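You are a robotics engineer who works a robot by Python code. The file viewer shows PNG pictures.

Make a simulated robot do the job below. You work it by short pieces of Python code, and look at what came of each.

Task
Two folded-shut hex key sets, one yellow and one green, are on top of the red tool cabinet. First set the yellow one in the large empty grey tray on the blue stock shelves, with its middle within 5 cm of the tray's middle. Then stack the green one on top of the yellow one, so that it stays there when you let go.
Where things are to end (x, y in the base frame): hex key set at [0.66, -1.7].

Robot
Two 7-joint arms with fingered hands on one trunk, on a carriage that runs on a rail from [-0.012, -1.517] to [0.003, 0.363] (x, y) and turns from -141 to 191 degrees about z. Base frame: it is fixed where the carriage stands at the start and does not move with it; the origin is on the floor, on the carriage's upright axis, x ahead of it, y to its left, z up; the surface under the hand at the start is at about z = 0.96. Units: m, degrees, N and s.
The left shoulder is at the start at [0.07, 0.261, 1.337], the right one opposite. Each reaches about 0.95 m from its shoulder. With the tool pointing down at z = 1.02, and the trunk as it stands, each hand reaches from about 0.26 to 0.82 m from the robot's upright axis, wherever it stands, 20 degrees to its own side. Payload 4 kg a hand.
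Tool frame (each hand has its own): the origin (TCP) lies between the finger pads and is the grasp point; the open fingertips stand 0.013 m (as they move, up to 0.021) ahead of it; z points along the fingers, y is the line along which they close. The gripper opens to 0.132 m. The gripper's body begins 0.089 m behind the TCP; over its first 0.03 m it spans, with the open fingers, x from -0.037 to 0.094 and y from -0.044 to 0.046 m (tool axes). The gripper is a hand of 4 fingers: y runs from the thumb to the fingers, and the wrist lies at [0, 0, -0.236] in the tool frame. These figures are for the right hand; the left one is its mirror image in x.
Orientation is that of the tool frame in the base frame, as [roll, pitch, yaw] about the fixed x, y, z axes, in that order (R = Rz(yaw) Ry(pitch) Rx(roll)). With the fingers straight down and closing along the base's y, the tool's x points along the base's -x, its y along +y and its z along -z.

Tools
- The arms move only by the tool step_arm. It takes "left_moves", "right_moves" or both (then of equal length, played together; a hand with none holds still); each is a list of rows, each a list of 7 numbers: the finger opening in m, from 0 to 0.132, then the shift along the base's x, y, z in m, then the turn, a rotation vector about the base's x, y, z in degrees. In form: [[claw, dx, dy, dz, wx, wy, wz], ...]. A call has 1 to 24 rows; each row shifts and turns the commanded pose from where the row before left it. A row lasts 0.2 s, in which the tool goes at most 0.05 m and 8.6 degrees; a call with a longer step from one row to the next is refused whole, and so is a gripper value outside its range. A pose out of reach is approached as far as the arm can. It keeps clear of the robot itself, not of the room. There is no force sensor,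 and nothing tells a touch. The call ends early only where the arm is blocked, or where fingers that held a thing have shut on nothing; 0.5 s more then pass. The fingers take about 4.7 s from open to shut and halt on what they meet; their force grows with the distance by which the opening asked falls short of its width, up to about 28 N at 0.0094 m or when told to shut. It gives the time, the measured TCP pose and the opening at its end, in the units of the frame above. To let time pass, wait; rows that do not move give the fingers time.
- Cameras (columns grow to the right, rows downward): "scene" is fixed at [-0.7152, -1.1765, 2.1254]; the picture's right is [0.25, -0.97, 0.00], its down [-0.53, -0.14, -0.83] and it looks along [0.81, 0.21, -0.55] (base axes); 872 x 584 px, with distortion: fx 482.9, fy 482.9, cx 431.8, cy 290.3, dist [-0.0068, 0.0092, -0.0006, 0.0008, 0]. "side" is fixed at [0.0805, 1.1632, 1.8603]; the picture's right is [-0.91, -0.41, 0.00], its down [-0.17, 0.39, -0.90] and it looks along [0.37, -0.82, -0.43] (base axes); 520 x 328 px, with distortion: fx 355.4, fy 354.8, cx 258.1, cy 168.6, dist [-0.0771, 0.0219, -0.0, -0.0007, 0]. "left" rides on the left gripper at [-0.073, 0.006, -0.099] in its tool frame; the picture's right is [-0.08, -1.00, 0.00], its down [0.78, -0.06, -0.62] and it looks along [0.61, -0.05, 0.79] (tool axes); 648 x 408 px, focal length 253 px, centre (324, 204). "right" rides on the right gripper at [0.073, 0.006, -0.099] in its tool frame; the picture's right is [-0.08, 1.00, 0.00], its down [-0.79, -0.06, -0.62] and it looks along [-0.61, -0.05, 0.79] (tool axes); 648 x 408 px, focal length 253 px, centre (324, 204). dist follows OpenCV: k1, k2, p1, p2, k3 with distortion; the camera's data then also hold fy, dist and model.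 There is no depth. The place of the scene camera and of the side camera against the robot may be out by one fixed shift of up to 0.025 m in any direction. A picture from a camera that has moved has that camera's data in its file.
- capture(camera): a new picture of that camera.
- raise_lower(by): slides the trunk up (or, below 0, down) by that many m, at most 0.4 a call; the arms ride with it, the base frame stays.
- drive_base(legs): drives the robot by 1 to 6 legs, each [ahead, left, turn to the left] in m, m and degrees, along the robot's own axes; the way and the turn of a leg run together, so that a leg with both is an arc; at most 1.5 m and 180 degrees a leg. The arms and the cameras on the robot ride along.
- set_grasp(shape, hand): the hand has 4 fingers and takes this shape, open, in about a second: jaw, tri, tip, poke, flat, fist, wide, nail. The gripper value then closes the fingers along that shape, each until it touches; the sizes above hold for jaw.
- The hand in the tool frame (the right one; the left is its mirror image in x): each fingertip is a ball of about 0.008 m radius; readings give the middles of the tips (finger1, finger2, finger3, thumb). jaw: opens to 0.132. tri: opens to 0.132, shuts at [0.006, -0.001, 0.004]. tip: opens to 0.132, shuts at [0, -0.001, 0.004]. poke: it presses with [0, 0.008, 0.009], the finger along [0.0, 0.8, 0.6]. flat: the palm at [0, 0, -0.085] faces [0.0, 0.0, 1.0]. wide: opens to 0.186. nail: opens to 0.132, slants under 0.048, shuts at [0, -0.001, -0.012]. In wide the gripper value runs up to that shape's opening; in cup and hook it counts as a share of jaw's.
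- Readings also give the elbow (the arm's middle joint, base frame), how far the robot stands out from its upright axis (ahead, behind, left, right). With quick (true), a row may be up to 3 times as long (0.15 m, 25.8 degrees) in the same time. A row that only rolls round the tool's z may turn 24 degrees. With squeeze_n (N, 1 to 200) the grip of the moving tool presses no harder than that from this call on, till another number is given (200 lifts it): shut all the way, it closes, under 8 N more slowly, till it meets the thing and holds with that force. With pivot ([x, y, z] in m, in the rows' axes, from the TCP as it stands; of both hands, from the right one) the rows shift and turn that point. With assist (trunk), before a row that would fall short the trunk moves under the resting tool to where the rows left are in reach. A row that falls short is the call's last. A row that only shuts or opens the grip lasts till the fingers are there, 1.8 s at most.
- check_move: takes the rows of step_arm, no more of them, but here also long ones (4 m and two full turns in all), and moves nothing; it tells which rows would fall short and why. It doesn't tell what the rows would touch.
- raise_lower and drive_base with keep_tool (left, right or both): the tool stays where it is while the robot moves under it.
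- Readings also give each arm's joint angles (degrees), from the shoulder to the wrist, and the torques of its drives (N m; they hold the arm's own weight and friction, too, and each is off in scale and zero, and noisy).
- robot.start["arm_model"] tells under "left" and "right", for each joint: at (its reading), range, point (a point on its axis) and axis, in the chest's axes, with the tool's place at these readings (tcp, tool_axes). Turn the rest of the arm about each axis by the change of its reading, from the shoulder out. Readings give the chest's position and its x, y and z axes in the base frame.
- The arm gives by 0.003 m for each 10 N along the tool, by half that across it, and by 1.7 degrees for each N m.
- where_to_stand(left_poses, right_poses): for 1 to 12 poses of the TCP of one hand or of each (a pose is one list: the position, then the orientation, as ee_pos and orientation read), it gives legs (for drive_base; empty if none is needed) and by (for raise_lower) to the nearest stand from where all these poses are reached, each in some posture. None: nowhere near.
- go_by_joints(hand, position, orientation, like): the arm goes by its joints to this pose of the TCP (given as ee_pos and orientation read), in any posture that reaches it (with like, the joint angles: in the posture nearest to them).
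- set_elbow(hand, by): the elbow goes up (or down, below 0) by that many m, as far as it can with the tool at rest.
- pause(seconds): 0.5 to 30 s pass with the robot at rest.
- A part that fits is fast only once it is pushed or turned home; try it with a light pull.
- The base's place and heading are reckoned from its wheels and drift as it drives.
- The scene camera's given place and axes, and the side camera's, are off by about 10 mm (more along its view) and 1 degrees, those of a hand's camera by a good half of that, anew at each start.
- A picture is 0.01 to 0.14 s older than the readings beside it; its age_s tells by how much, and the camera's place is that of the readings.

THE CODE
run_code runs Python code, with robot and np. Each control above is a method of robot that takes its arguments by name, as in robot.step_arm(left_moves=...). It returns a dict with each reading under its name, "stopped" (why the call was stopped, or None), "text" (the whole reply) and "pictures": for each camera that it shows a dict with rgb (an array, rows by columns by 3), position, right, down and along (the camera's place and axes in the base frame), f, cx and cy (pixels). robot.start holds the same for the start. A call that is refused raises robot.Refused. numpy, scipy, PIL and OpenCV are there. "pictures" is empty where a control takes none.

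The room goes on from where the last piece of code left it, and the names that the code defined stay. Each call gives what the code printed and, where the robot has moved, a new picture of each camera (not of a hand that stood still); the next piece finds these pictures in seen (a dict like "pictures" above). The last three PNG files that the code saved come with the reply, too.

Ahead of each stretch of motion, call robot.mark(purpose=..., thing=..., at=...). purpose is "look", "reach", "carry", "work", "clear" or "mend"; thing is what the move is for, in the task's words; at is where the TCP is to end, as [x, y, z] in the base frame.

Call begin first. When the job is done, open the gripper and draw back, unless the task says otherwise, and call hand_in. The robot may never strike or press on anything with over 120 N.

Request:
begin()

```text
The code runs in /workdir/runs/start0.
t: 0.0
left_ee_pos: [0.3746, 0.403, 1.2029]
left_orientation: [-179.9, 0.0, 180.0]
left_width: 0.1317
left_shape: jaw
left_fingertips: [[-0.0227, 0.0737, 0.0051], [0.0, 0.0738, 0.0054], [0.0233, 0.0738, 0.0042], [-0.0006, -0.0752, 0.0039]]
left_joint angles: [-2.8, 115.7, 3.6, 120.6, -67.3, 77.6, -60.4]
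left_joint torques: [7.55, 8.76, 8.84, -1.67, 0.66, -0.18, 0.07]
left_elbow: [0.1068, 0.5957, 1.4983]
right_ee_pos: [0.6617, -0.0415, 1.1577]
right_orientation: [180.0, 0.0, 179.9]
right_width: 0.1317
right_shape: jaw
right_fingertips: [[0.0242, 0.0728, 0.0051], [0.0005, 0.0739, 0.0048], [-0.0233, 0.074, 0.0049], [0.0004, -0.0744, 0.0048]]
right_joint angles: [81.3, 8.2, -66.4, 77.0, 75.8, -109.4, -25.4]
right_joint torques: [27.25, -2.25, 5.31, 1.52, -0.79, 0.15, 0.23]
right_elbow: [0.4412, -0.2858, 1.2901]
trunk travel left (down, up): [-0.814, 0.126]
robot x, y, heading: [-0.0045, 0.0006, 0.0]
stands out: [0.709, 0.219, 0.679, 1.728]
chest position: [-0.0002, -0.0001, 1.3374]
chest axes: [[1.0, 0.0, 0.0], [0.0, 1.0, 0.0], [0.0, 0.0, 1.0]]
at 0 s; pictures: scene, right, left, side
```

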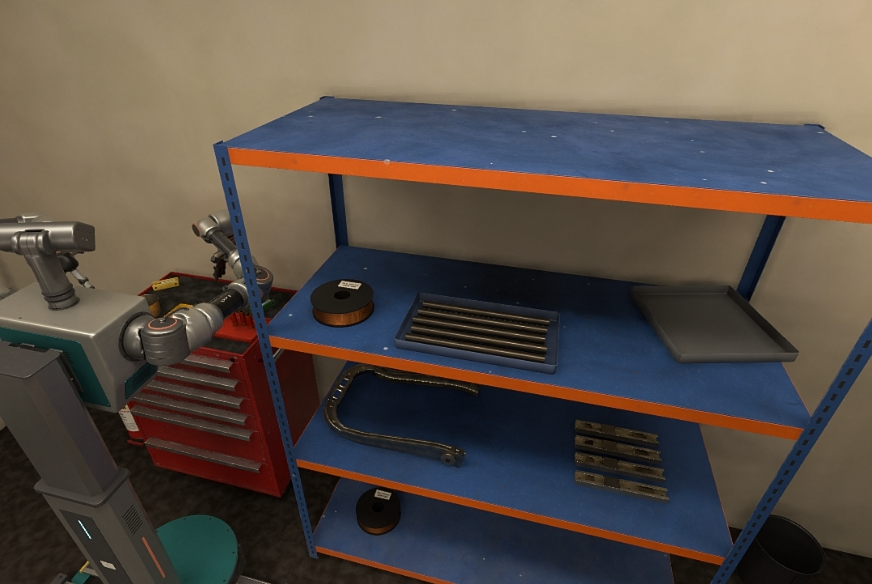

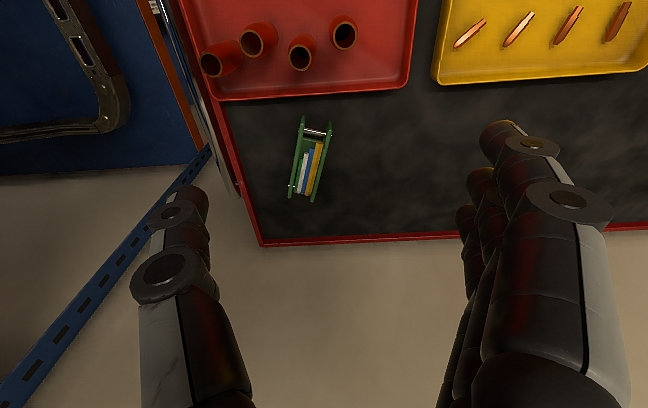

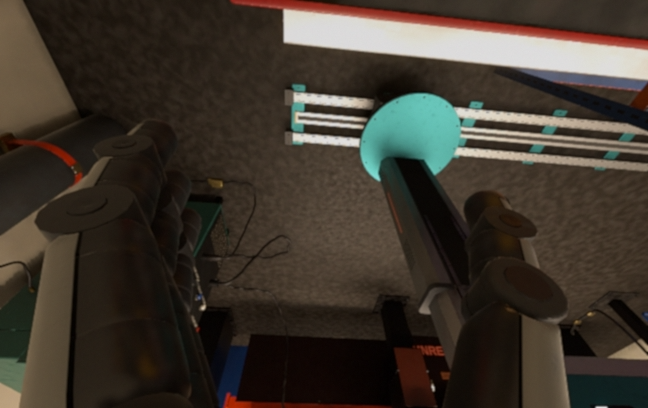

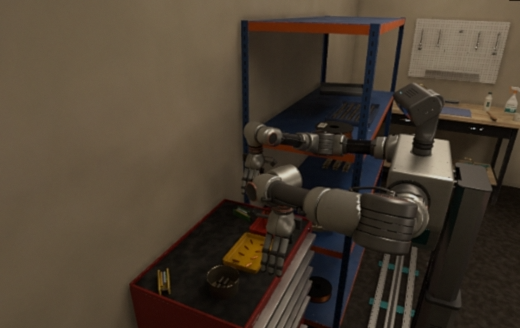

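```python
import numpy as np, cv2
from PIL import Image
S=robot.start
print(S.keys())
for k,v in S['pictures'].items():
    print(k,{a:(b if a!='rgb' else b.shape) for a,b in v.items()})
print(S['arm_model'])
def crop(p,box,sc,name):
    im=Image.fromarray(p['rgb'] if isinstance(p,dict) else p).crop(box)
    im=im.resize((im.width*sc,im.height*sc),Image.BICUBIC); im.save(name)
P=S['pictures']
crop(P['scene'],(120,200,340,400),5,'a.png')
crop(P['side'],(120,170,330,328),5,'b.png')
crop(P['scene'],(600,240,872,460),4,'c.png')
```

```text
dict_keys(['stopped', 'text', 't', 'left_ee_pos', 'left_orientation', 'left_width', 'left_shape', 'left_fingertips', 'left_joint angles', 'left_joint torques', 'left_elbow', 'right_ee_pos', 'right_orientation', 'right_width', 'right_shape', 'right_fingertips', 'right_joint angles', 'right_joint torques', 'right_elbow', 'trunk travel left (down, up)', 'robot x, y, heading', 'stands out', 'chest position', 'chest axes', 'pictures', 'arm_model'])
scene {'position': array([-0.7152, -1.1765,  2.1254]), 'right': array([ 0.2493, -0.9684,  0.    ]), 'down': array([-0.5334, -0.1373, -0.8346]), 'along': array([ 0.8082,  0.2081, -0.5508]), 'f': 482.9, 'cx': 431.8, 'cy': 290.3, 'fy': 482.9, 'dist': array([-0.0068,  0.0092, -0.0006,  0.0008,  0.    ]), 'model': 'radial', 'age_s': 0.088, 'rgb': (584, 872, 3)}
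right {'position': array([ 0.5886, -0.0364,  1.2582]), 'right': array([0.0788, 0.9969, 0.0013]), 'down': array([ 0.7854, -0.0629,  0.6159]), 'along': array([ 0.614 , -0.0475, -0.7879]), 'f': 253.3, 'cx': 324.0, 'cy': 204.0, 'age_s': 0.041, 'rgb': (408, 648, 3)}
left {'position': array([0.4477, 0.4102, 1.3026]), 'right': array([ 7.830e-02, -9.969e-01, -3.000e-04]), 'down': array([-0.786 , -0.062 ,  0.6152]), 'along': array([-0.6133, -0.048 , -0.7884]), 'f': 253.3, 'cx': 324.0, 'cy': 204.0, 'age_s': 0.02, 'rgb': (408, 648, 3)}
side {'position': array([0.0805, 1.1632, 1.8603]), 'right': array([-0.9119, -0.4103,  0.    ]), 'down': array([-0.175 ,  0.3889, -0.9045]), 'along': array([ 0.3711, -0.8249, -0.4265]), 'f': 355.4, 'cx': 258.1, 'cy': 168.6, 'fy': 354.8, 'dist': array([-0.0771,  0.0219, -0.    , -0.0007,  0.    ]), 'model': 'radial', 'age_s': 0.063, 'rgb': (328, 520, 3)}
{'left': {'at': [-2.82, 115.74, 3.62, 120.62, -67.26, 77.62, -60.41], 'range': [[-66.0, 170.0], [-23.0, 147.0], [-147.0, 147.0], [2.0, 144.0], [-164.0, 164.0], [-115.0, 115.0], [-172.0, 172.0]], 'point': [[0.07, 0.1879, 0.0], [0.07, 0.261, 0.0], [0.0724, 0.3617, 0.0485], [0.1093, 0.5958, 0.1619], [0.2156, 0.5686, 0.151], [0.3745, 0.4039, 0.1029], [0.3744, 0.4039, 0.0479]], 'axis': [[0.0, -1.0, 0.0], [0.9988, 0.0, -0.0492], [-0.0214, -0.9007, -0.4338], [0.0188, 0.4335, -0.901], [-0.8493, 0.4824, 0.2144], [0.4938, 0.8696, -0.0004], [0.0001, 0.0003, 1.0]], 'slides': [False, False, False, False, False, False, False], 'tcp': [0.3744, 0.4038, -0.1334], 'tool_axes': [[-1.0, 0.0001, 0.0001], [0.0001, 1.0, -0.0003], [-0.0001, -0.0003, -1.0]]}, 'right': {'at': [81.26, 8.16, -66.44, 76.97, 75.83, -109.38, -25.36], 'range': [[-66.0, 170.0], [-23.0, 147.0], [-147.0, 147.0], [2.0, 144.0], [-164.0, 164.0], [-115.0, 115.0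], [-172.0, 172.0]], 'point': [[0.07, -0.188, 0.0], [0.07, -0.2611, 0.0], [0.1794, -0.2769, -0.0168], [0.4405, -0.2855, -0.0443], [0.5118, -0.2062, -0.0164], [0.6613, -0.0425, 0.0581], [0.6613, -0.0425, 0.0031]], 'axis': [[0.0, -1.0, 0.0], [-0.1519, 0.0, -0.9884], [0.9784, -0.142, -0.1504], [0.0832, -0.3956, 0.9146], [0.405, 0.852, 0.3317], [0.9032, -0.4292, -0.0002], [-0.0002, 0.0, -1.0]], 'slides': [False, False, False, False, False, False, False], 'tcp': [0.6612, -0.0425, -0.1783], 'tool_axes': [[-1.0, 0.0011, 0.0002], [0.0011, 1.0, 0.0], [-0.0002, 0.0, -1.0]]}}
at 0 s; pictures: a.png, b.png, c.png
```

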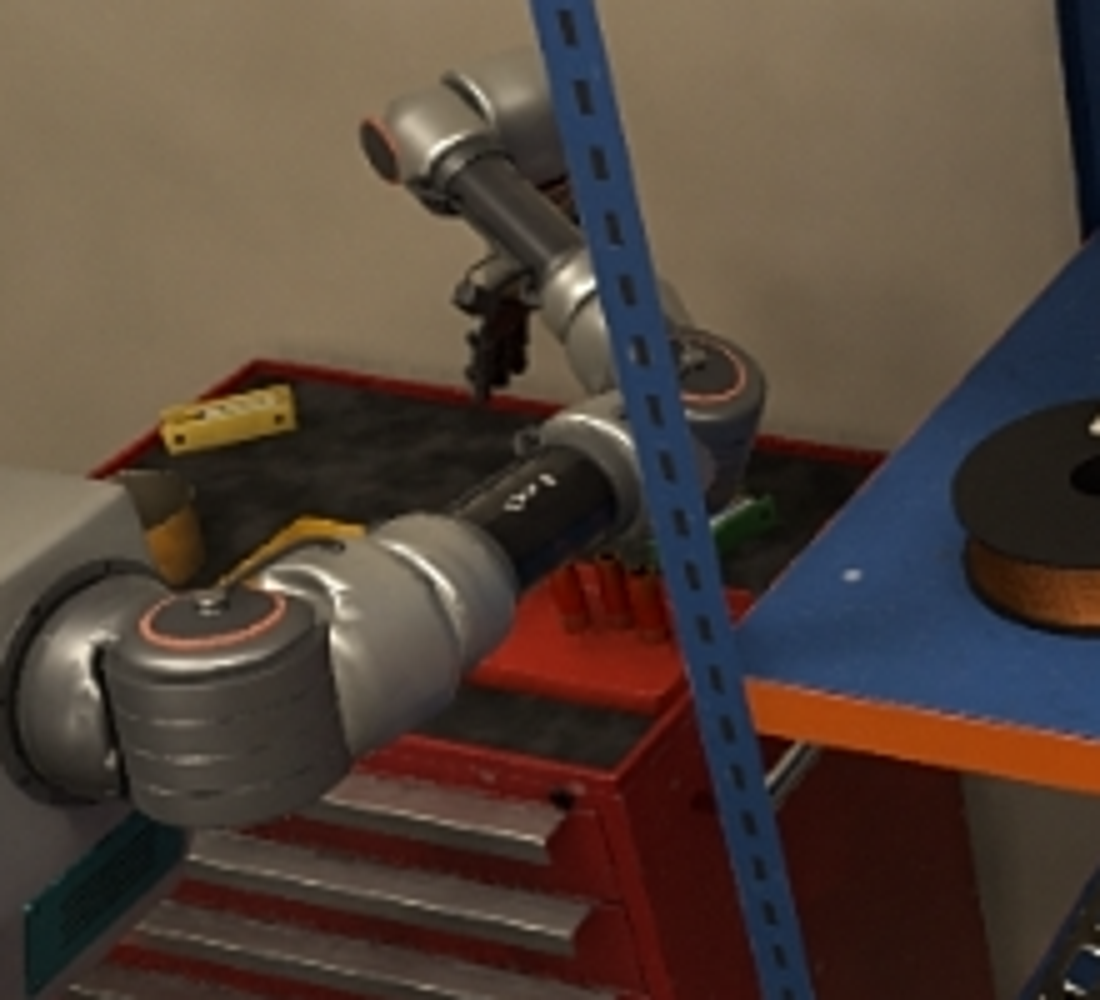

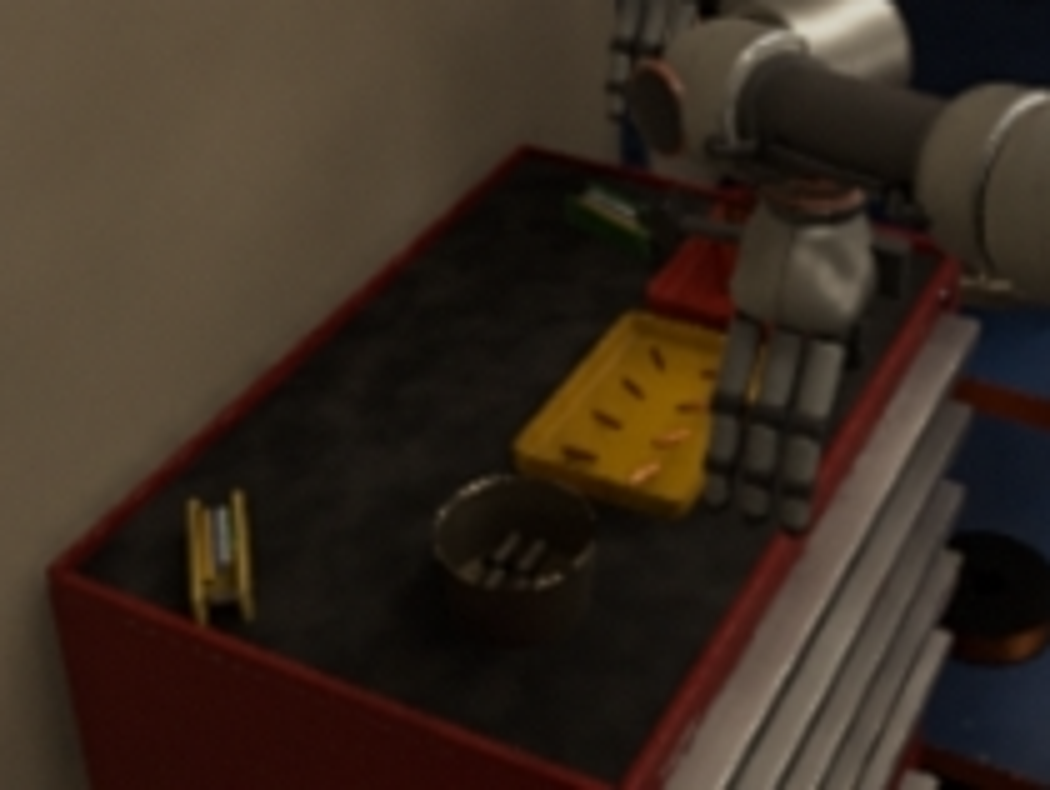

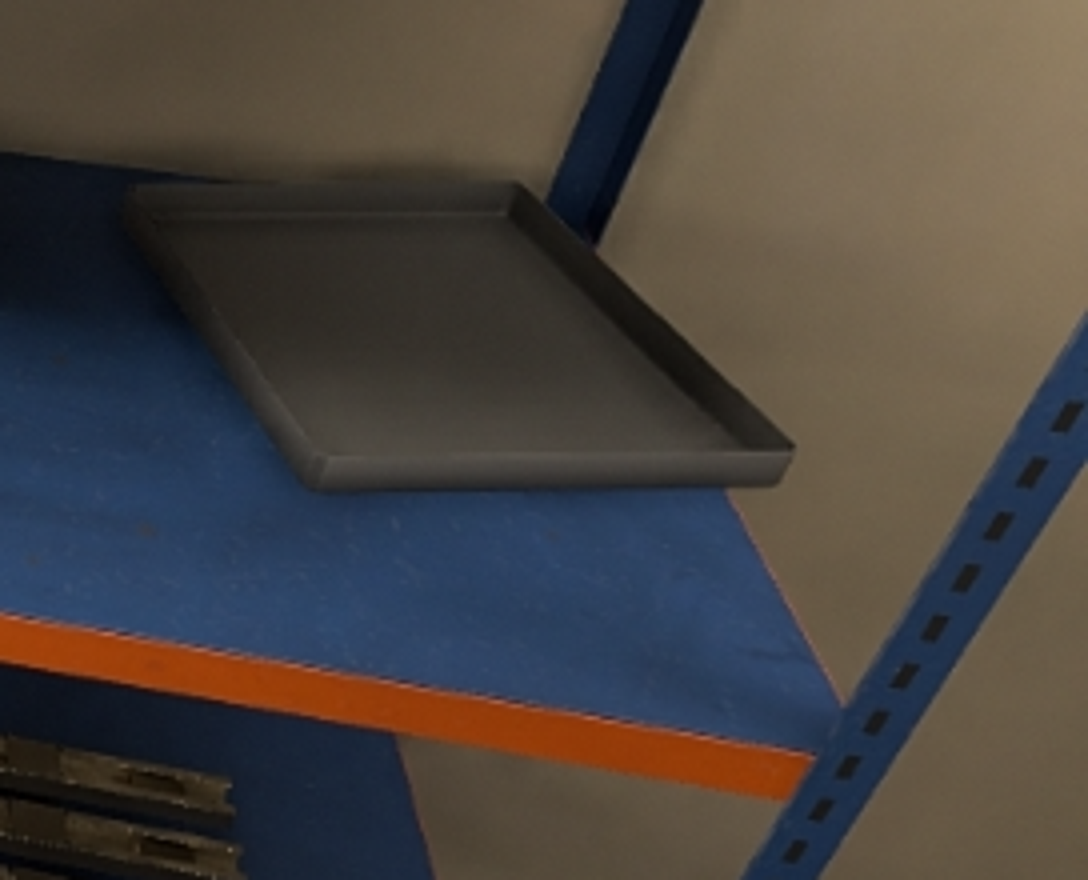

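```python
def ray(p,u,v):
    f=p['f'];fy=p.get('fy',f)
    if 'dist' in p:
        K=np.array([[f,0,p['cx']],[0,fy,p['cy']],[0,0,1]])
        x,y=cv2.undistortPoints(np.array([[[u,v]]],float),K,np.array(p['dist'],float))[0,0]
    else: x,y=(u-p['cx'])/f,(v-p['cy'])/f
    d=np.array(p['right'])*x+np.array(p['down'])*y+np.array(p['along'])
    return np.array(p['position'],float),d/np.linalg.norm(d)
def onz(p,u,v,z):
    o,d=ray(p,u,v); return o+d*(z-o[2])/d[2]
def onx(p,u,v,x):
    o,d=ray(p,u,v); return o+d*(x-o[0])/d[0]
def proj(p,X):
    X=np.atleast_2d(np.array(X,float))-p['position']
    c=np.stack([X@p['right'],X@p['down'],X@p['along']],1)
    f=p['f'];fy=p.get('fy',f)
    K=np.array([[f,0,p['cx']],[0,fy,p['cy']],[0,0,1]])
    uv,_=cv2.projectPoints(c,np.zeros(3),np.zeros(3),K,np.array(p.get('dist',[0]*5),float))
    return uv[:,0]
def tri(*obs):
    A=np.zeros((3,3));b=np.zeros(3);R=[]
    for p,u,v in obs:
        o,d=ray(p,u,v);M=np.eye(3)-np.outer(d,d);A+=M;b+=M@o;R.append((o,M))
    X=np.linalg.solve(A,b)
    return X,[float(np.linalg.norm(M@(X-o))) for o,M in R]
np.set_printoptions(precision=4,suppress=True)
sc,sd,rc=P['scene'],P['side'],P['right']
print('top front-left',tri((sc,221,143),(sd,372,25)))
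print('top back-left',tri((sc,327,97),(sd,245,21)))
print('cab back left corner',tri((sc,171,272),(sd,131,284)))
print('cab back right corner',tri((rc,262,246),(sd,225,199)))
print('cab front right',tri((sc,243.5,356),(sd,311,222)))
print('yellow',tri((sc,166,283),(sd,164,279)))
print('green',tri((rc,310,160),(sd,242,212)))
crop(P['right'],(260,100,360,220),8,'a.png')
crop(P['side'],(230,0,430,190),5,'b.png')
crop(P['scene'],(200,80,400,380),4,'c.png')
```

```text
top front-left (array([ 0.2819, -0.3977,  1.7849]), [0.0017823118125400489, 0.0017823118125397431])
top back-left (array([ 0.8526, -0.4095,  1.781 ]), [0.006313108978318855, 0.006313108978319382])
cab back left corner (array([0.8643, 0.4924, 0.9586]), [0.013073080894369505, 0.013073080894369584])
cab back right corner (array([ 0.8554, -0.1493,  0.9909]), [0.010807401107889058, 0.010807401107889103])
cab front right (array([ 0.4154, -0.1721,  0.9502]), [0.0018495919226581283, 0.0018495919226579646])
yellow (array([0.7634, 0.4324, 0.9704]), [0.014323198034419313, 0.014323198034419709])
green (array([ 0.7201, -0.0641,  0.9938]), [0.007410117351264313, 0.007410117351264317])
at 0 s; pictures: a.png, b.png, c.png
```

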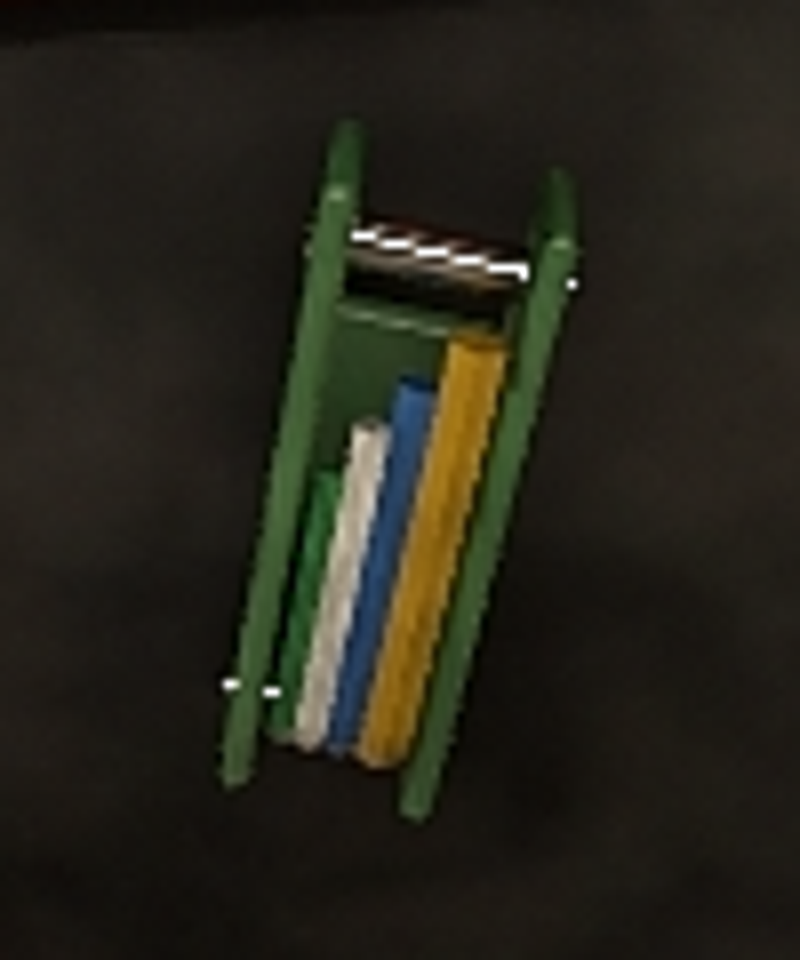

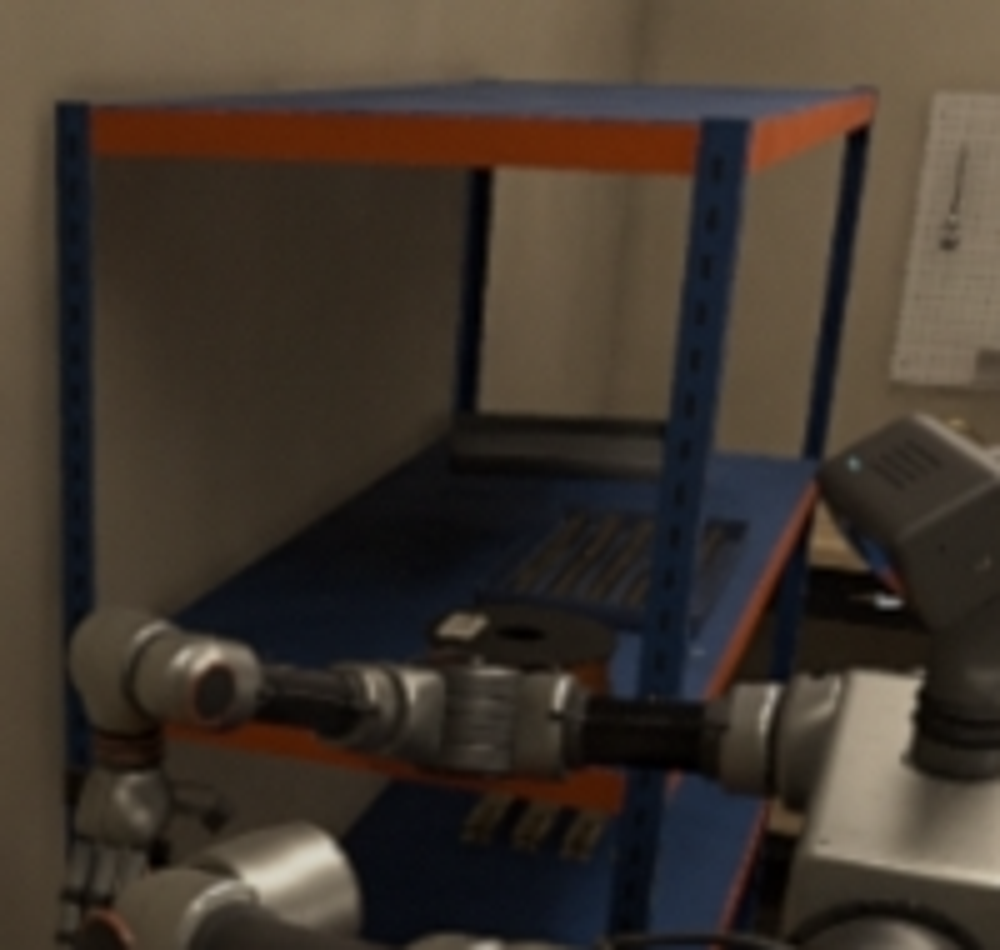

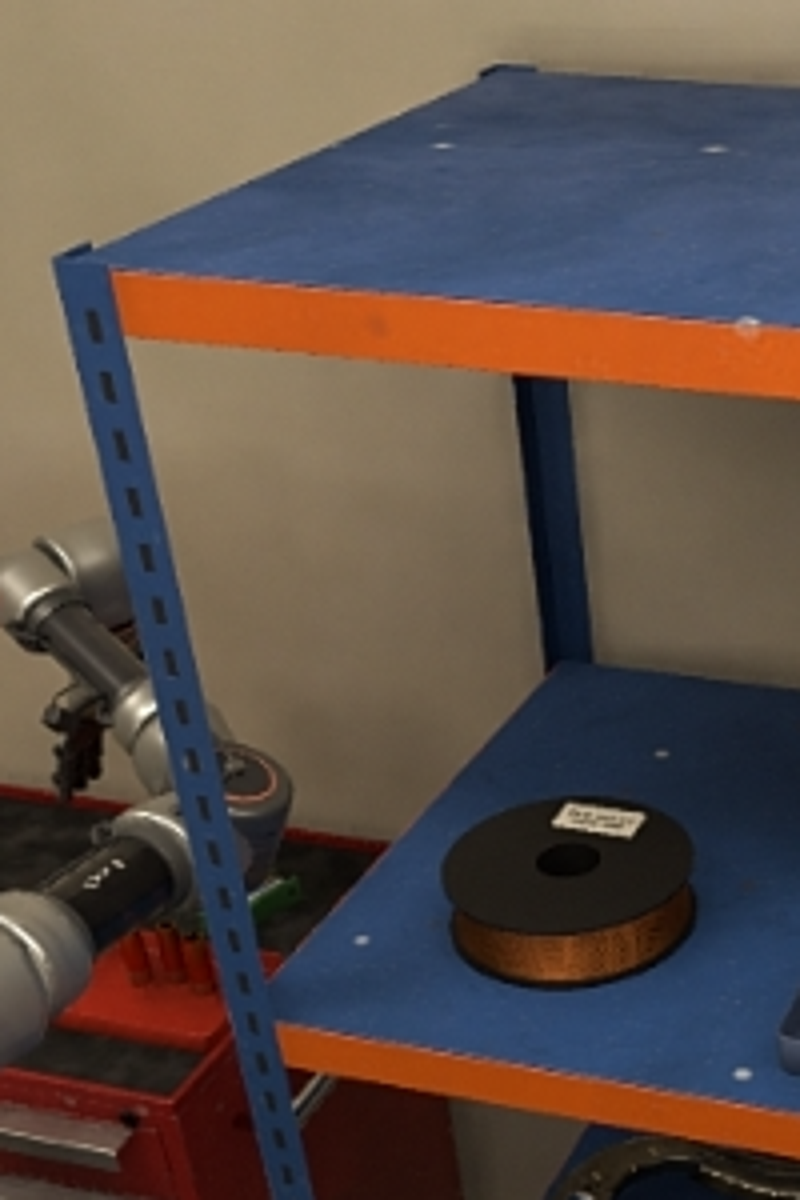

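```python
for x in (0.26,0.28):
    print('x',x)
    for n,(u,v) in dict(topL=(228,148),topL_under=(231.5,164),topR=(871,203),topR_under=(871,223),s2L=(269,336),s2L_u=(272,346),s2R=(803.5,429.5),s2R_u=(797,440),s3L=(297,460),s3R=(725,558),postR=(869,330),postRo=(817,440),postL=(213.5,145),postLfoot=(311,556)).items():
        print(n,onx(sc,u,v,x))
for z in (1.22,1.24,1.26):
    print('z',z)
    print('shelf back-left',onz(sc,340,246,z),'back right',onz(sc,738,290,z),'right edge',onz(sc,782,363,z),onz(sc,810,416,z))
    C=[onz(sc,600+u/4,240+v/4,z+0.03) for u,v in [(130,187),(517,183),(795,448),(320,457)]]
    print(np.array(C),np.mean(C,0))
    print([onz(sc,600+u/4,240+v/4,z) for u,v in [(318,491),(778,485)]])
for z in (0.98,0.99):
    G=np.array([onz(rc,260+u/8,100+v/8,z) for u,v in [(337,190),(560,243),(415,820),(233,785)]]);print(G,G.mean(0),np.linalg.norm(G[0]-G[3]),np.linalg.norm(G[0]-G[1]))
    Y=np.array([onz(sd,120+u/5,170+v/5,z) for u,v in [(193,498),(238,490),(248,598),(200,605)]]);print(Y,Y.mean(0))
    Y=np.array([onz(sc,120+u/5,200+v/5,z) for u,v in [(165,425),(297,402),(287,385),(160,408)]]);print(Y,Y.mean(0))
crop(P['scene'],(140,265,200,305),16,'a.png')
crop(P['side'],(145,258,190,303),20,'b.png')
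```

```text
x 0.26
topL [ 0.26   -0.4303  1.78  ]
topL_under [ 0.26   -0.4297  1.7415]
topR [ 0.26   -1.7331  1.7796]
topR_under [ 0.26   -1.7493  1.7424]
s2L [ 0.26   -0.4205  1.2132]
s2L_u [ 0.26   -0.4226  1.1747]
s2R [ 0.26   -1.8405  1.2129]
s2R_u [ 0.26   -1.8408  1.1752]
s3L [ 0.26   -0.4136  0.6292]
s3R [ 0.26   -1.8461  0.6353]
postR [ 0.26   -1.8445  1.5145]
postRo [ 0.26   -1.8787  1.1869]
postL [ 0.26   -0.3925  1.7842]
postLfoot [ 0.26   -0.3653 -0.0597]
x 0.28
topL [ 0.28   -0.415   1.7729]
topL_under [ 0.28   -0.4144  1.7337]
topR [ 0.28   -1.7446  1.7725]
topR_under [ 0.28   -1.7611  1.7346]
s2L [ 0.28   -0.4049  1.1944]
s2L_u [ 0.28   -0.4072  1.1552]
s2R [ 0.28   -1.8542  1.1942]
s2R_u [ 0.28   -1.8544  1.1557]
s3L [ 0.28   -0.3979  0.5985]
s3R [ 0.28   -1.8598  0.6047]
postR [ 0.28   -1.8582  1.502 ]
postRo [ 0.28   -1.8931  1.1676]
postL [ 0.28   -0.3764  1.7772]
postLfoot [ 0.28   -0.3486 -0.1045]
z 1.22
shelf back-left [ 0.8307 -0.4034  1.22  ] back right [ 0.8743 -1.8438  1.22  ] right edge [ 0.5002 -1.8648  1.22  ] [ 0.3033 -1.8661  1.22  ]
[[ 0.7563 -1.4872  1.25  ]
 [ 0.8428 -1.8003  1.25  ]
 [ 0.5215 -1.9015  1.25  ]
 [ 0.4302 -1.5839  1.25  ]] [ 0.6377 -1.6932  1.25  ]
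[array([ 0.4308, -1.5906,  1.22  ]), array([ 0.5169, -1.9007,  1.22  ])]
z 1.24
shelf back-left [ 0.7966 -0.4205  1.24  ] back right [ 0.8392 -1.8291  1.24  ] right edge [ 0.4733 -1.8496  1.24  ] [ 0.2808 -1.8509  1.24  ]
[[ 0.7226 -1.4801  1.27  ]
 [ 0.8072 -1.786   1.27  ]
 [ 0.4932 -1.8849  1.27  ]
 [ 0.4041 -1.5746  1.27  ]] [ 0.6068 -1.6814  1.27  ]
[array([ 0.4055, -1.5815,  1.24  ]), array([ 0.4896, -1.8847,  1.24  ])]
z 1.26
shelf back-left [ 0.7624 -0.4376  1.26  ] back right [ 0.8041 -1.8143  1.26  ] right edge [ 0.4465 -1.8344  1.26  ] [ 0.2583 -1.8356  1.26  ]
[[ 0.689  -1.473   1.29  ]
 [ 0.7716 -1.7718  1.29  ]
 [ 0.465  -1.8684  1.29  ]
 [ 0.3779 -1.5653  1.29  ]] [ 0.5759 -1.6696  1.29  ]
[array([ 0.3802, -1.5724,  1.26  ]), array([ 0.4624, -1.8687,  1.26  ])]
[[ 0.69   -0.0686  0.98  ]
 [ 0.7001 -0.038   0.98  ]
 [ 0.8014 -0.0697  0.98  ]
 [ 0.7914 -0.1     0.98  ]] [ 0.7457 -0.0691  0.98  ] 0.10615173367330068 0.032180830621936676
[[0.8223 0.3986 0.98  ]
 [0.7977 0.3775 0.98  ]
 [0.7244 0.4639 0.98  ]
 [0.75   0.4832 0.98  ]] [0.7736 0.4308 0.98  ]
[[0.7005 0.4517 0.98  ]
 [0.7621 0.3648 0.98  ]
 [0.7844 0.3928 0.98  ]
 [0.723  0.4759 0.98  ]] [0.7425 0.4213 0.98  ]
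[[ 0.6864 -0.0674  0.99  ]
 [ 0.6961 -0.038   0.99  ]
 [ 0.7938 -0.0685  0.99  ]
 [ 0.7841 -0.0977  0.99  ]] [ 0.7401 -0.0679  0.99  ] 0.10233607106822154 0.03102407898203958
[[0.8138 0.4073 0.99  ]
 [0.7896 0.3864 0.99  ]
 [0.7171 0.4719 0.99  ]
 [0.7423 0.4909 0.99  ]] [0.7657 0.4391 0.99  ]
[[0.6882 0.4375 0.99  ]
 [0.7492 0.3513 0.99  ]
 [0.7714 0.3791 0.99  ]
 [0.7104 0.4615 0.99  ]] [0.7298 0.4073 0.99  ]
at 0 s; pictures: a.png, b.png
```

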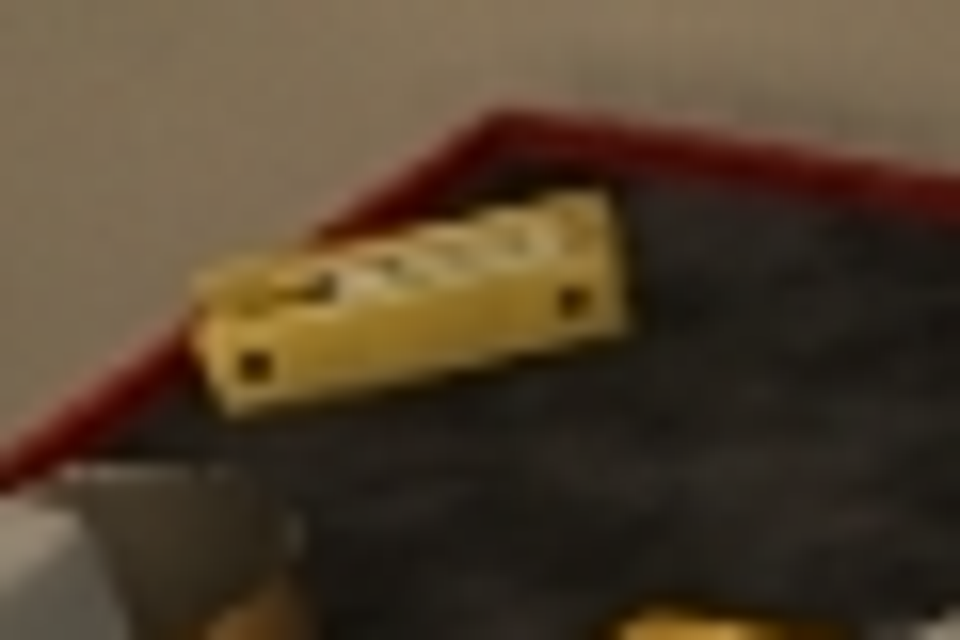

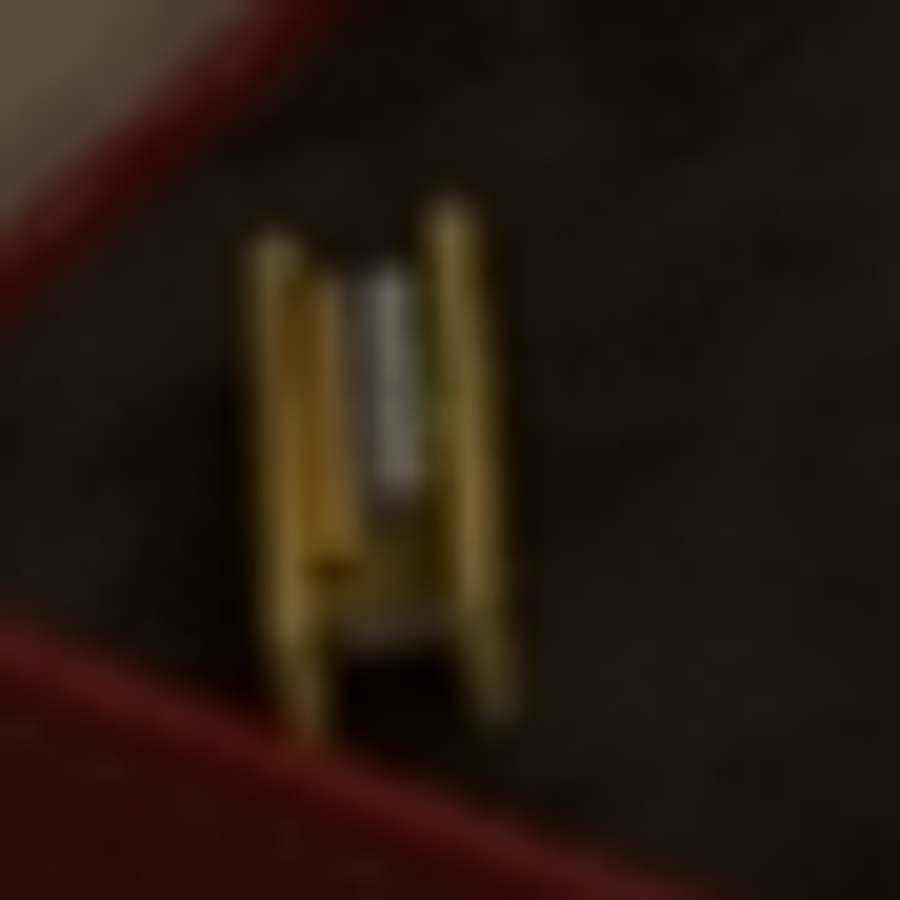

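```python
from scipy.spatial.transform import Rotation as Rot
from scipy.optimize import least_squares
AM=S['arm_model']
def fk(h,q):
    m=AM[h];R=np.eye(3);t=np.zeros(3);pts=[]
    for i in range(7):
        p=np.array(m['point'][i]);a=np.array(m['axis'][i]);a=a/np.linalg.norm(a)
        pts.append(R@p+t)
        Ri=Rot.from_rotvec(a*np.radians(q[i]-m['at'][i])).as_matrix()
        t=R@(p-Ri@p)+t;R=R@Ri
    return R@np.array(m['tcp'])+t,R@np.array(m['tool_axes']).T,np.array(pts)
R0=np.diag([-1.,1,-1])
def Rpsi(psi): return Rot.from_euler('z',psi,degrees=True).as_matrix()@R0
def eul(R): return Rot.from_matrix(R).as_euler('xyz',degrees=True).tolist()
def Rof(o): return Rot.from_euler('xyz',o,degrees=True).as_matrix()
r=robot.where_to_stand(left_poses=[[0.76,0.43,0.975]+eul(Rpsi(-50))],right_poses=[[0.742,-0.068,0.975]+eul(Rpsi(-17))]);print(r['text'])
r=robot.where_to_stand(left_poses=[[0.66,-1.7,1.23]+eul(Rpsi(-75)),[0.66,-1.7,1.33]+eul(Rpsi(-75))]);print(r['text'])
r=robot.where_to_stand(right_poses=[[0.66,-1.7,1.26]+eul(Rpsi(15)),[0.66,-1.7,1.33]+eul(Rpsi(15))]);print(r['text'])
r=robot.check_move(right_moves=[[0.08,0.08,-0.027,-0.18,0,0,-17]]);print(r)
r=robot.check_move(left_moves=[[0.08,0.385,0.03,-0.22,0,0,-50]]);print(r)
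r=robot.check_move(right_moves=[[0.08,-0.3,-0.25,0.05,0,0,-17],[0.08,-0.13,-0.22,0.0,0,0,-17],[0.08,-0.18,-0.07,0.0,0,0,-17]]);print(r)
```

```text
legs: None
by: None
legs: [[-0.0096, -1.2077, 0.0], [0.0, 0.0, -90.0]]
by: 0.1
legs: [[-0.0096, -1.2077, 0.0], [0.0, 0.0, 30.0]]
by: 0.1
{'stopped': None, 'text': 'every row is in reach\nright fingertips at the last pose, as now bent (base frame): [[0.741, 0.008, 0.973], [0.763, 0.001, 0.973], [0.785, -0.006, 0.973], [0.719, -0.141, 0.974]]', 'every row is in reach': '', 'right fingertips at the last pose, as now bent (base frame)': [[0.741, 0.008, 0.973], [0.763, 0.001, 0.973], [0.785, -0.006, 0.973], [0.719, -0.141, 0.974]], 'pictures': {}}
{'stopped': None, 'text': 'left hand would fall short: row 1 (row 1: joint 1, 2 at its end (1 is at the shoulder); short by 0.11 m and 12.0 degrees; the last pose is in reach with the trunk moved by -0.05 m; with assist the robot looks for a place from which the rows are in reach)\nleft fingertips at the last pose, as now bent (base frame): [[0.831, 0.464, 0.978], [0.816, 0.481, 0.978], [0.801, 0.499, 0.978], [0.701, 0.385, 0.979]]', 'left hand would fall short': 'row 1 (row 1: joint 1, 2 at its end (1 is at the shoulder); short by 0.11 m and 12.0 degrees; the last pose is in reach with the trunk moved by -0.05 m; with assist the robot looks for a place from which the rows are in reach)', 'left fingertips at the last pose, as now bent (base frame)': [[0.831, 0.464, 0.978], [0.816, 0.481, 0.978], [0.801, 0.499, 0.978], [0.701, 0.385, 0.979]], 'pictures': {}}
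{'stopped': None, 'text': 'right hand would fall short: row 1, 2, 3 (row 1: joint 4 at its end (1 is at the shoulder); short by 0.045 m and 2.0 degrees; another posture of the arm reaches the last pose; with assist the robot looks for a place from which the rows are in reach)\nright fingertips at the last pose, as now bent (base frame): [[0.094, -0.518, 1.203], [0.109, -0.536, 1.203], [0.123, -0.554, 1.203], [-0.007, -0.63, 1.204]]', 'right hand would fall short': 'row 1, 2, 3 (row 1: joint 4 at its end (1 is at the shoulder); short by 0.045 m and 2.0 degrees; another posture of the arm reaches the last pose; with assist the robot looks for a place from which the rows are in reach)', 'right fingertips at the last pose, as now bent (base frame)': [[0.094, -0.518, 1.203], [0.109, -0.536, 1.203], [0.123, -0.554, 1.203], [-0.007, -0.63, 1.204]], 'pictures': {}}
at 0 s; pictures: scene, side
```

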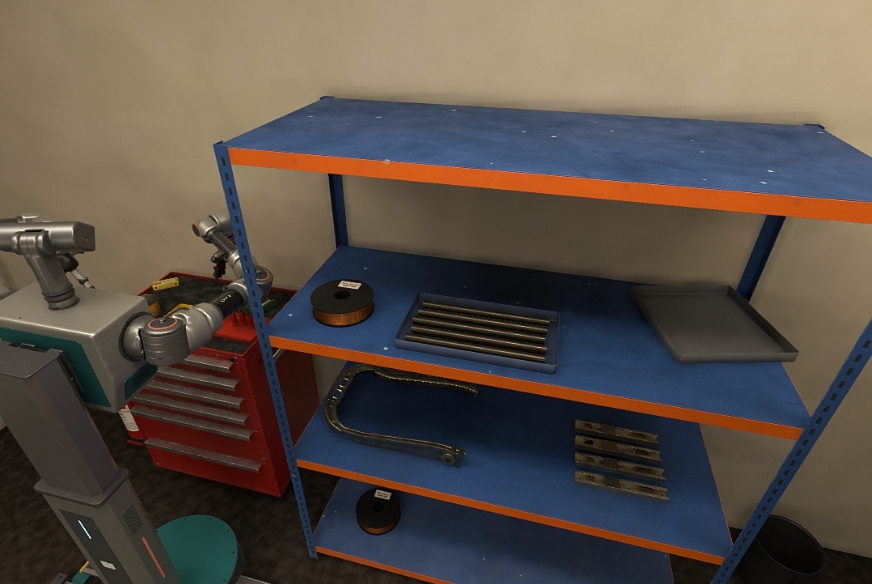

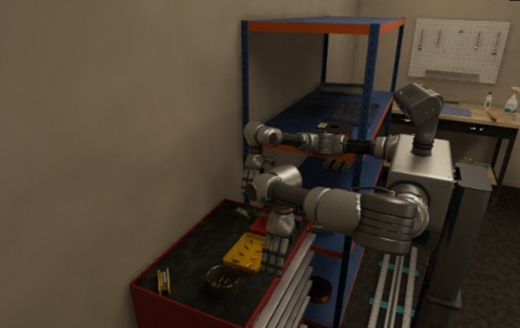

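```python
ch=np.array(S['chest position'])
X,e=tri((sc,196,229.5),(sd,272.5,138));print('R ring',X,e,X-ch-AM['right']['point'][5])
X,e=tri((sc,120+690/5,200+365/5),(sd,230+480/5,668/5));print('R elbow top',X,e,X-ch-AM['right']['point'][3])
def draw(p,pts,name,sc_=3,box=None,lines=()):
    im=cv2.resize(np.ascontiguousarray(p['rgb']),None,fx=sc_,fy=sc_,interpolation=cv2.INTER_CUBIC)
    for L in lines:
        uv=(proj(p,L)+0.5)*sc_
        cv2.polylines(im,[uv.astype(np.int32)],False,(0,255,255),1,cv2.LINE_AA)
    if len(pts):
        for u,v in (proj(p,pts)+0.5)*sc_: cv2.circle(im,(int(u),int(v)),3,(255,0,255),-1)
    if box: im=im[box[1]*sc_:box[3]*sc_,box[0]*sc_:box[2]*sc_]
    Image.fromarray(im).save(name)
Ls=[np.vstack([AM[h]['point'],AM[h]['tcp']])+ch for h in ('left','right')]
draw(sd,np.vstack(Ls),'a.png',4,(220,60,520,328),Ls)
draw(sc,np.vstack(Ls),'b.png',3,(0,190,330,584),Ls)
def ik(h,pos,R,q0,ez=None,w=1e-4):
    rg=np.array(AM[h]['range']);q0=np.clip(np.array(q0,float),rg[:,0]+.1,rg[:,1]-.1)
    def f(q):
        p,Rr,pts=fk(h,q)
        r=[*(p-pos),*(0.3*Rot.from_matrix(Rr@R.T).as_rotvec()),*(w*np.radians(q-q0))]
        if ez is not None: r.append(0.1*(pts[3][2]-ez))
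        return r
    s=least_squares(f,q0,bounds=(rg[:,0],rg[:,1]),x_scale=50)
    p,Rr,pts=fk(h,s.x)
    return s.x,np.linalg.norm(p-pos),pts[3]
np.set_printoptions(precision=3,suppress=True,linewidth=160)
for ez in (-0.1,-0.05,0,0.05):
    print('L pre',ik('left',np.array([0.72,0.2,-0.24]),Rpsi(-50),[70,20,60,45,-80,100,-120],ez))
for ez in (-0.15,-0.1,0,0.1,0.2):
    print('R side',ik('right',np.array([0.05,-0.80,-0.2]),Rpsi(-60),[-30,60,0,90,80,-100,-30],ez))
```

```text
R ring [ 0.5454 -0.0106  1.3873] [0.0065989591716929365, 0.006598959171692705] [-0.1157  0.032  -0.0082]
R elbow top [ 0.4147 -0.3165  1.3296] [0.001923486756176931, 0.001923486756176671] [-0.0256 -0.0309  0.0365]
L pre (array([  70.047,   12.235,  -30.399,   48.832, -144.721,  111.304, -125.526]), np.float64(2.484837993653093e-08), array([ 0.425,  0.325, -0.1  ]))
L pre (array([  79.666,   18.606,  -61.117,   44.936, -115.332,  100.366, -118.512]), np.float64(1.2019891329797158e-07), array([ 0.429,  0.354, -0.05 ]))
L pre (array([  90.095,   20.452,  -91.173,   43.842,  -89.111,   89.277, -116.615]), np.float64(1.491838896405865e-07), array([ 0.43 ,  0.362, -0.   ]))
L pre (array([ 100.486,   18.276, -121.246,   45.114,  -62.759,   78.181, -118.805]), np.float64(2.9506061805113105e-07), array([0.429, 0.352, 0.05 ]))
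R side (array([ -65.053,   45.898,   94.084,  103.2  ,   77.087, -115.   ,  -64.418]), np.float64(0.00048157508919893945), array([-0.146, -0.55 , -0.098]))
R side (array([ -65.242,   45.967,   94.154,  103.128,   77.231, -115.   ,  -64.379]), np.float64(2.7283792995541702e-05), array([-0.146, -0.551, -0.097]))
R side (array([ -66.   ,   45.984,   94.242,  103.056,   77.707, -114.487,  -64.254]), np.float64(0.000315997483791344), array([-0.147, -0.551, -0.094]))
R side (array([ -66.   ,   46.06 ,   94.255,  102.964,   77.715, -114.536,  -64.267]), np.float64(0.0006520167867895394), array([-0.147, -0.551, -0.094]))
R side (array([ -66.   ,   46.136,   94.269,  102.87 ,   77.724, -114.585,  -64.28 ]), np.float64(0.0009888733780252235), array([-0.146, -0.551, -0.094]))
at 0 s; pictures: a.png, b.png
```

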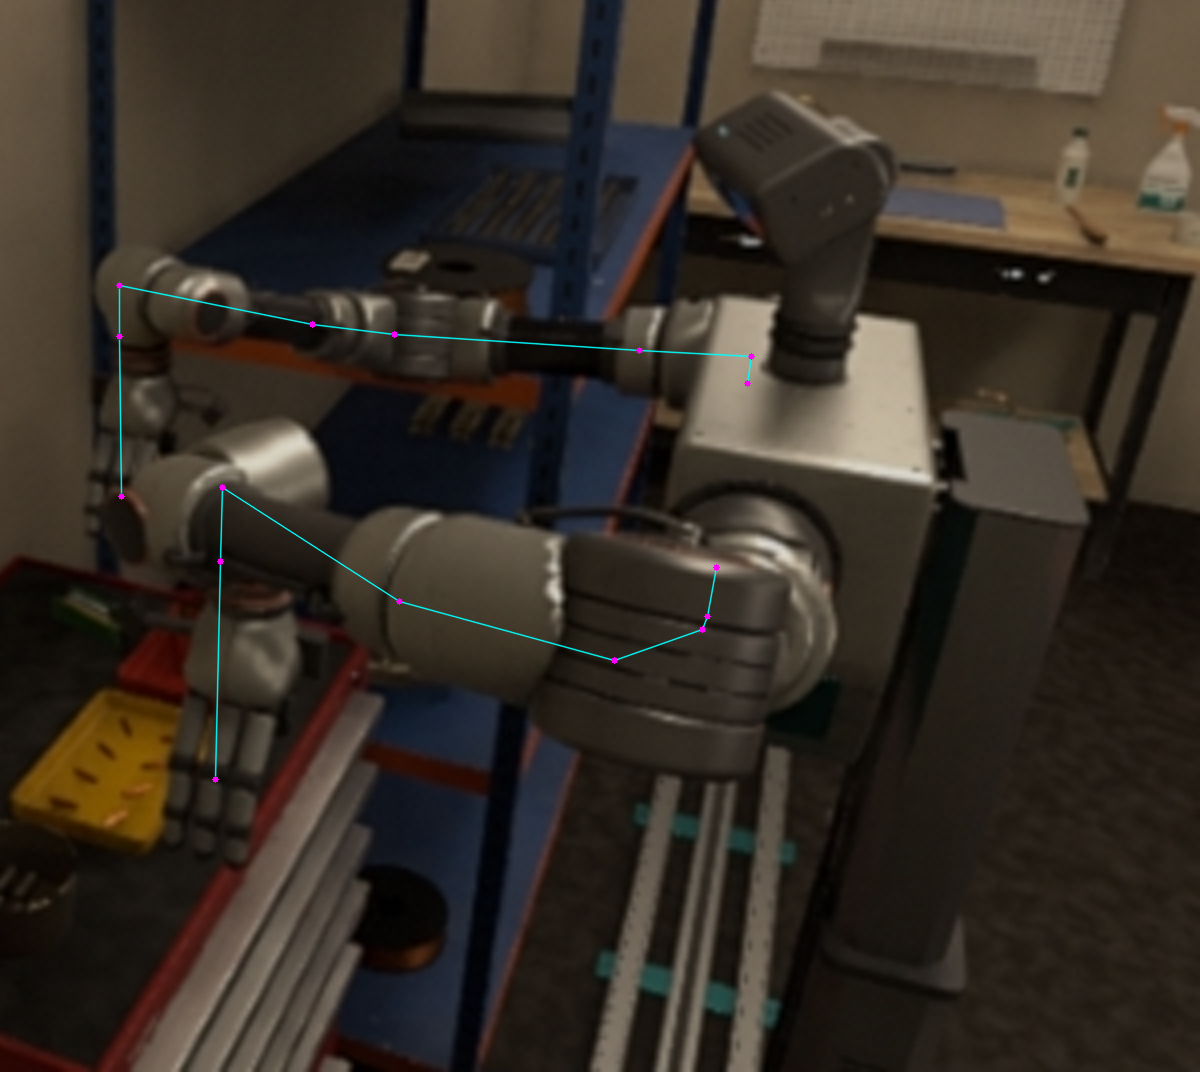

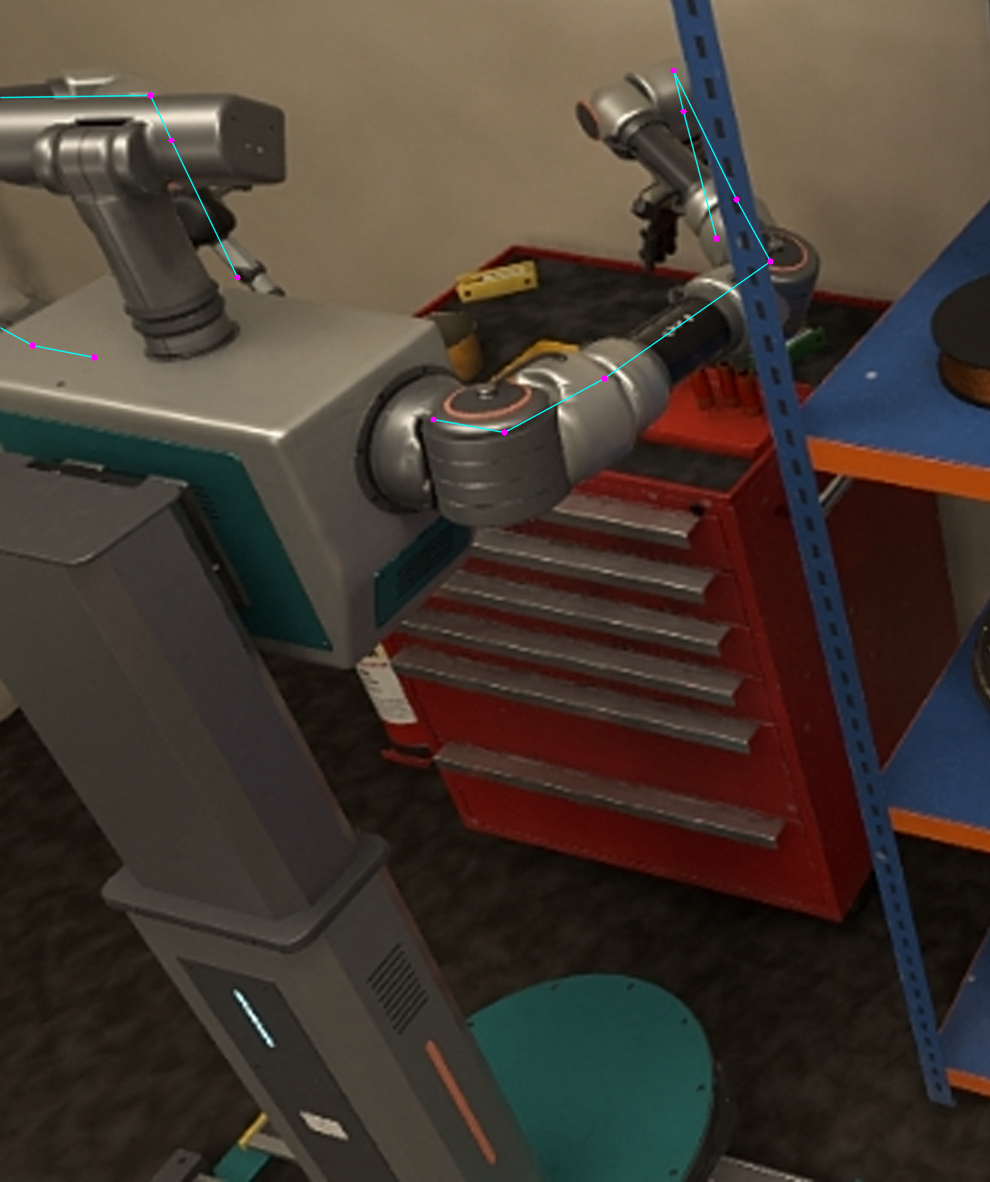

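```python
from scipy.interpolate import CubicSpline
st=dict(S)
def upd(r,show=True):
    global st
    for k,v in r.items():
        if k!='pictures': st[k]=v
    if show: print('stopped:',r['stopped']);print(r['text'])
    return r
def pose(h): return np.array(st[h+'_ee_pos'],float),Rof(st[h+'_orientation'])
def prof(n,ramp=2):
    v=np.minimum(np.minimum(np.arange(1,n+1),np.arange(n,0,-1))/(ramp+1),1.0)
    return np.concatenate([[0],np.cumsum(v)/v.sum()])
def bez(Pn,t):
    Pn=np.array(Pn,float);Q=np.repeat(Pn[None],len(t),0)
    while Q.shape[1]>1: Q=Q[:,:-1]*(1-t)[:,None,None]+Q[:,1:]*t[:,None,None]
    return Q[:,0]
def mkrows(h,ctrl,R1,w1,n,w0=None,ramp=2,start=None,rspan=(0,1)):
    p0,Ra=start or pose(h)
    t=np.linspace(0,1,400);C=bez([p0]+list(ctrl),t)
    s=np.concatenate([[0],np.cumsum(np.linalg.norm(np.diff(C,axis=0),axis=1))])+t*1e-9
    u=prof(n,ramp);pts=np.stack([np.interp(u*s[-1],s,C[:,i]) for i in range(3)],1)
    rv=Rot.from_matrix(R1@Ra.T).as_rotvec(degrees=True)
    ur=np.clip((u-rspan[0])/(rspan[1]-rspan[0]),0,1)
    w=np.full(n,w1) if w0 is None else np.linspace(w0,w1,n+1)[1:]
    rows=[[float(w[i]),*map(float,pts[i+1]-pts[i]),*map(float,rv*(ur[i+1]-ur[i]))] for i in range(n)]
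    return rows
log={'right':[(dict(st),P['right'])],'left':[(dict(st),P['left'])]}
tg=[0.735,-0.066,1.045]
rows=mkrows('right',[[0.72,-0.061,1.12],tg],Rpsi(-17),0.07,11,w0=0.125)
print(robot.check_move(right_moves=rows)['text'])
robot.mark(purpose='reach',thing='green hex key set',at=[0.742,-0.068,0.98])
r=upd(robot.step_arm(right_moves=rows))
print(r['pictures'].keys())
```

```text
every row is in reach
right fingertips at the last pose, as now bent (base frame): [[0.734, 0.01, 1.041], [0.756, 0.004, 1.041], [0.778, -0.003, 1.041], [0.713, -0.139, 1.042]]
stopped: None
t: 2.7
left_ee_pos: [0.3746, 0.4028, 1.203]
left_orientation: [-179.9, 0.0, 180.0]
left_width: 0.1317
left_shape: jaw
left_fingertips: [[-0.0227, 0.0737, 0.0051], [0.0, 0.0738, 0.0054], [0.0233, 0.0738, 0.0042], [-0.0006, -0.0752, 0.0039]]
left_joint angles: [-2.9, 115.7, 3.6, 120.6, -67.3, 77.6, -60.4]
left_joint torques: [8.12, 8.48, 9.0, -2.07, 0.74, -0.15, 0.15]
left_elbow: [0.1068, 0.5957, 1.4983]
right_ee_pos: [0.7338, -0.066, 1.0454]
right_orientation: [179.9, -0.1, 163.1]
right_width: 0.0726
right_shape: jaw
right_fingertips: [[0.0239, 0.0426, 0.0049], [0.0, 0.0423, 0.0052], [-0.0229, 0.0436, 0.0055], [0.0001, -0.0463, 0.0041]]
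right_joint angles: [79.5, 1.8, -77.1, 50.0, 74.1, -92.6, -26.4]
right_joint torques: [28.74, -2.41, 3.69, 1.65, -0.84, 0.14, 0.29]
right_elbow: [0.4387, -0.2417, 1.2753]
right joints allow a turn about the tool's z of: [210.0, -140.0]
trunk travel left (down, up): [-0.814, 0.126]
robot x, y, heading: [-0.0045, 0.0006, 0.0]
stands out: [0.786, 0.219, 0.678, 1.728]
chest position: [-0.0003, -0.0003, 1.3379]
chest axes: [[1.0, 0.0, 0.0001], [0.0, 1.0, 0.0001], [-0.0001, -0.0001, 1.0]]
dict_keys([])
at 3 s; pictures: scene, right, side
```

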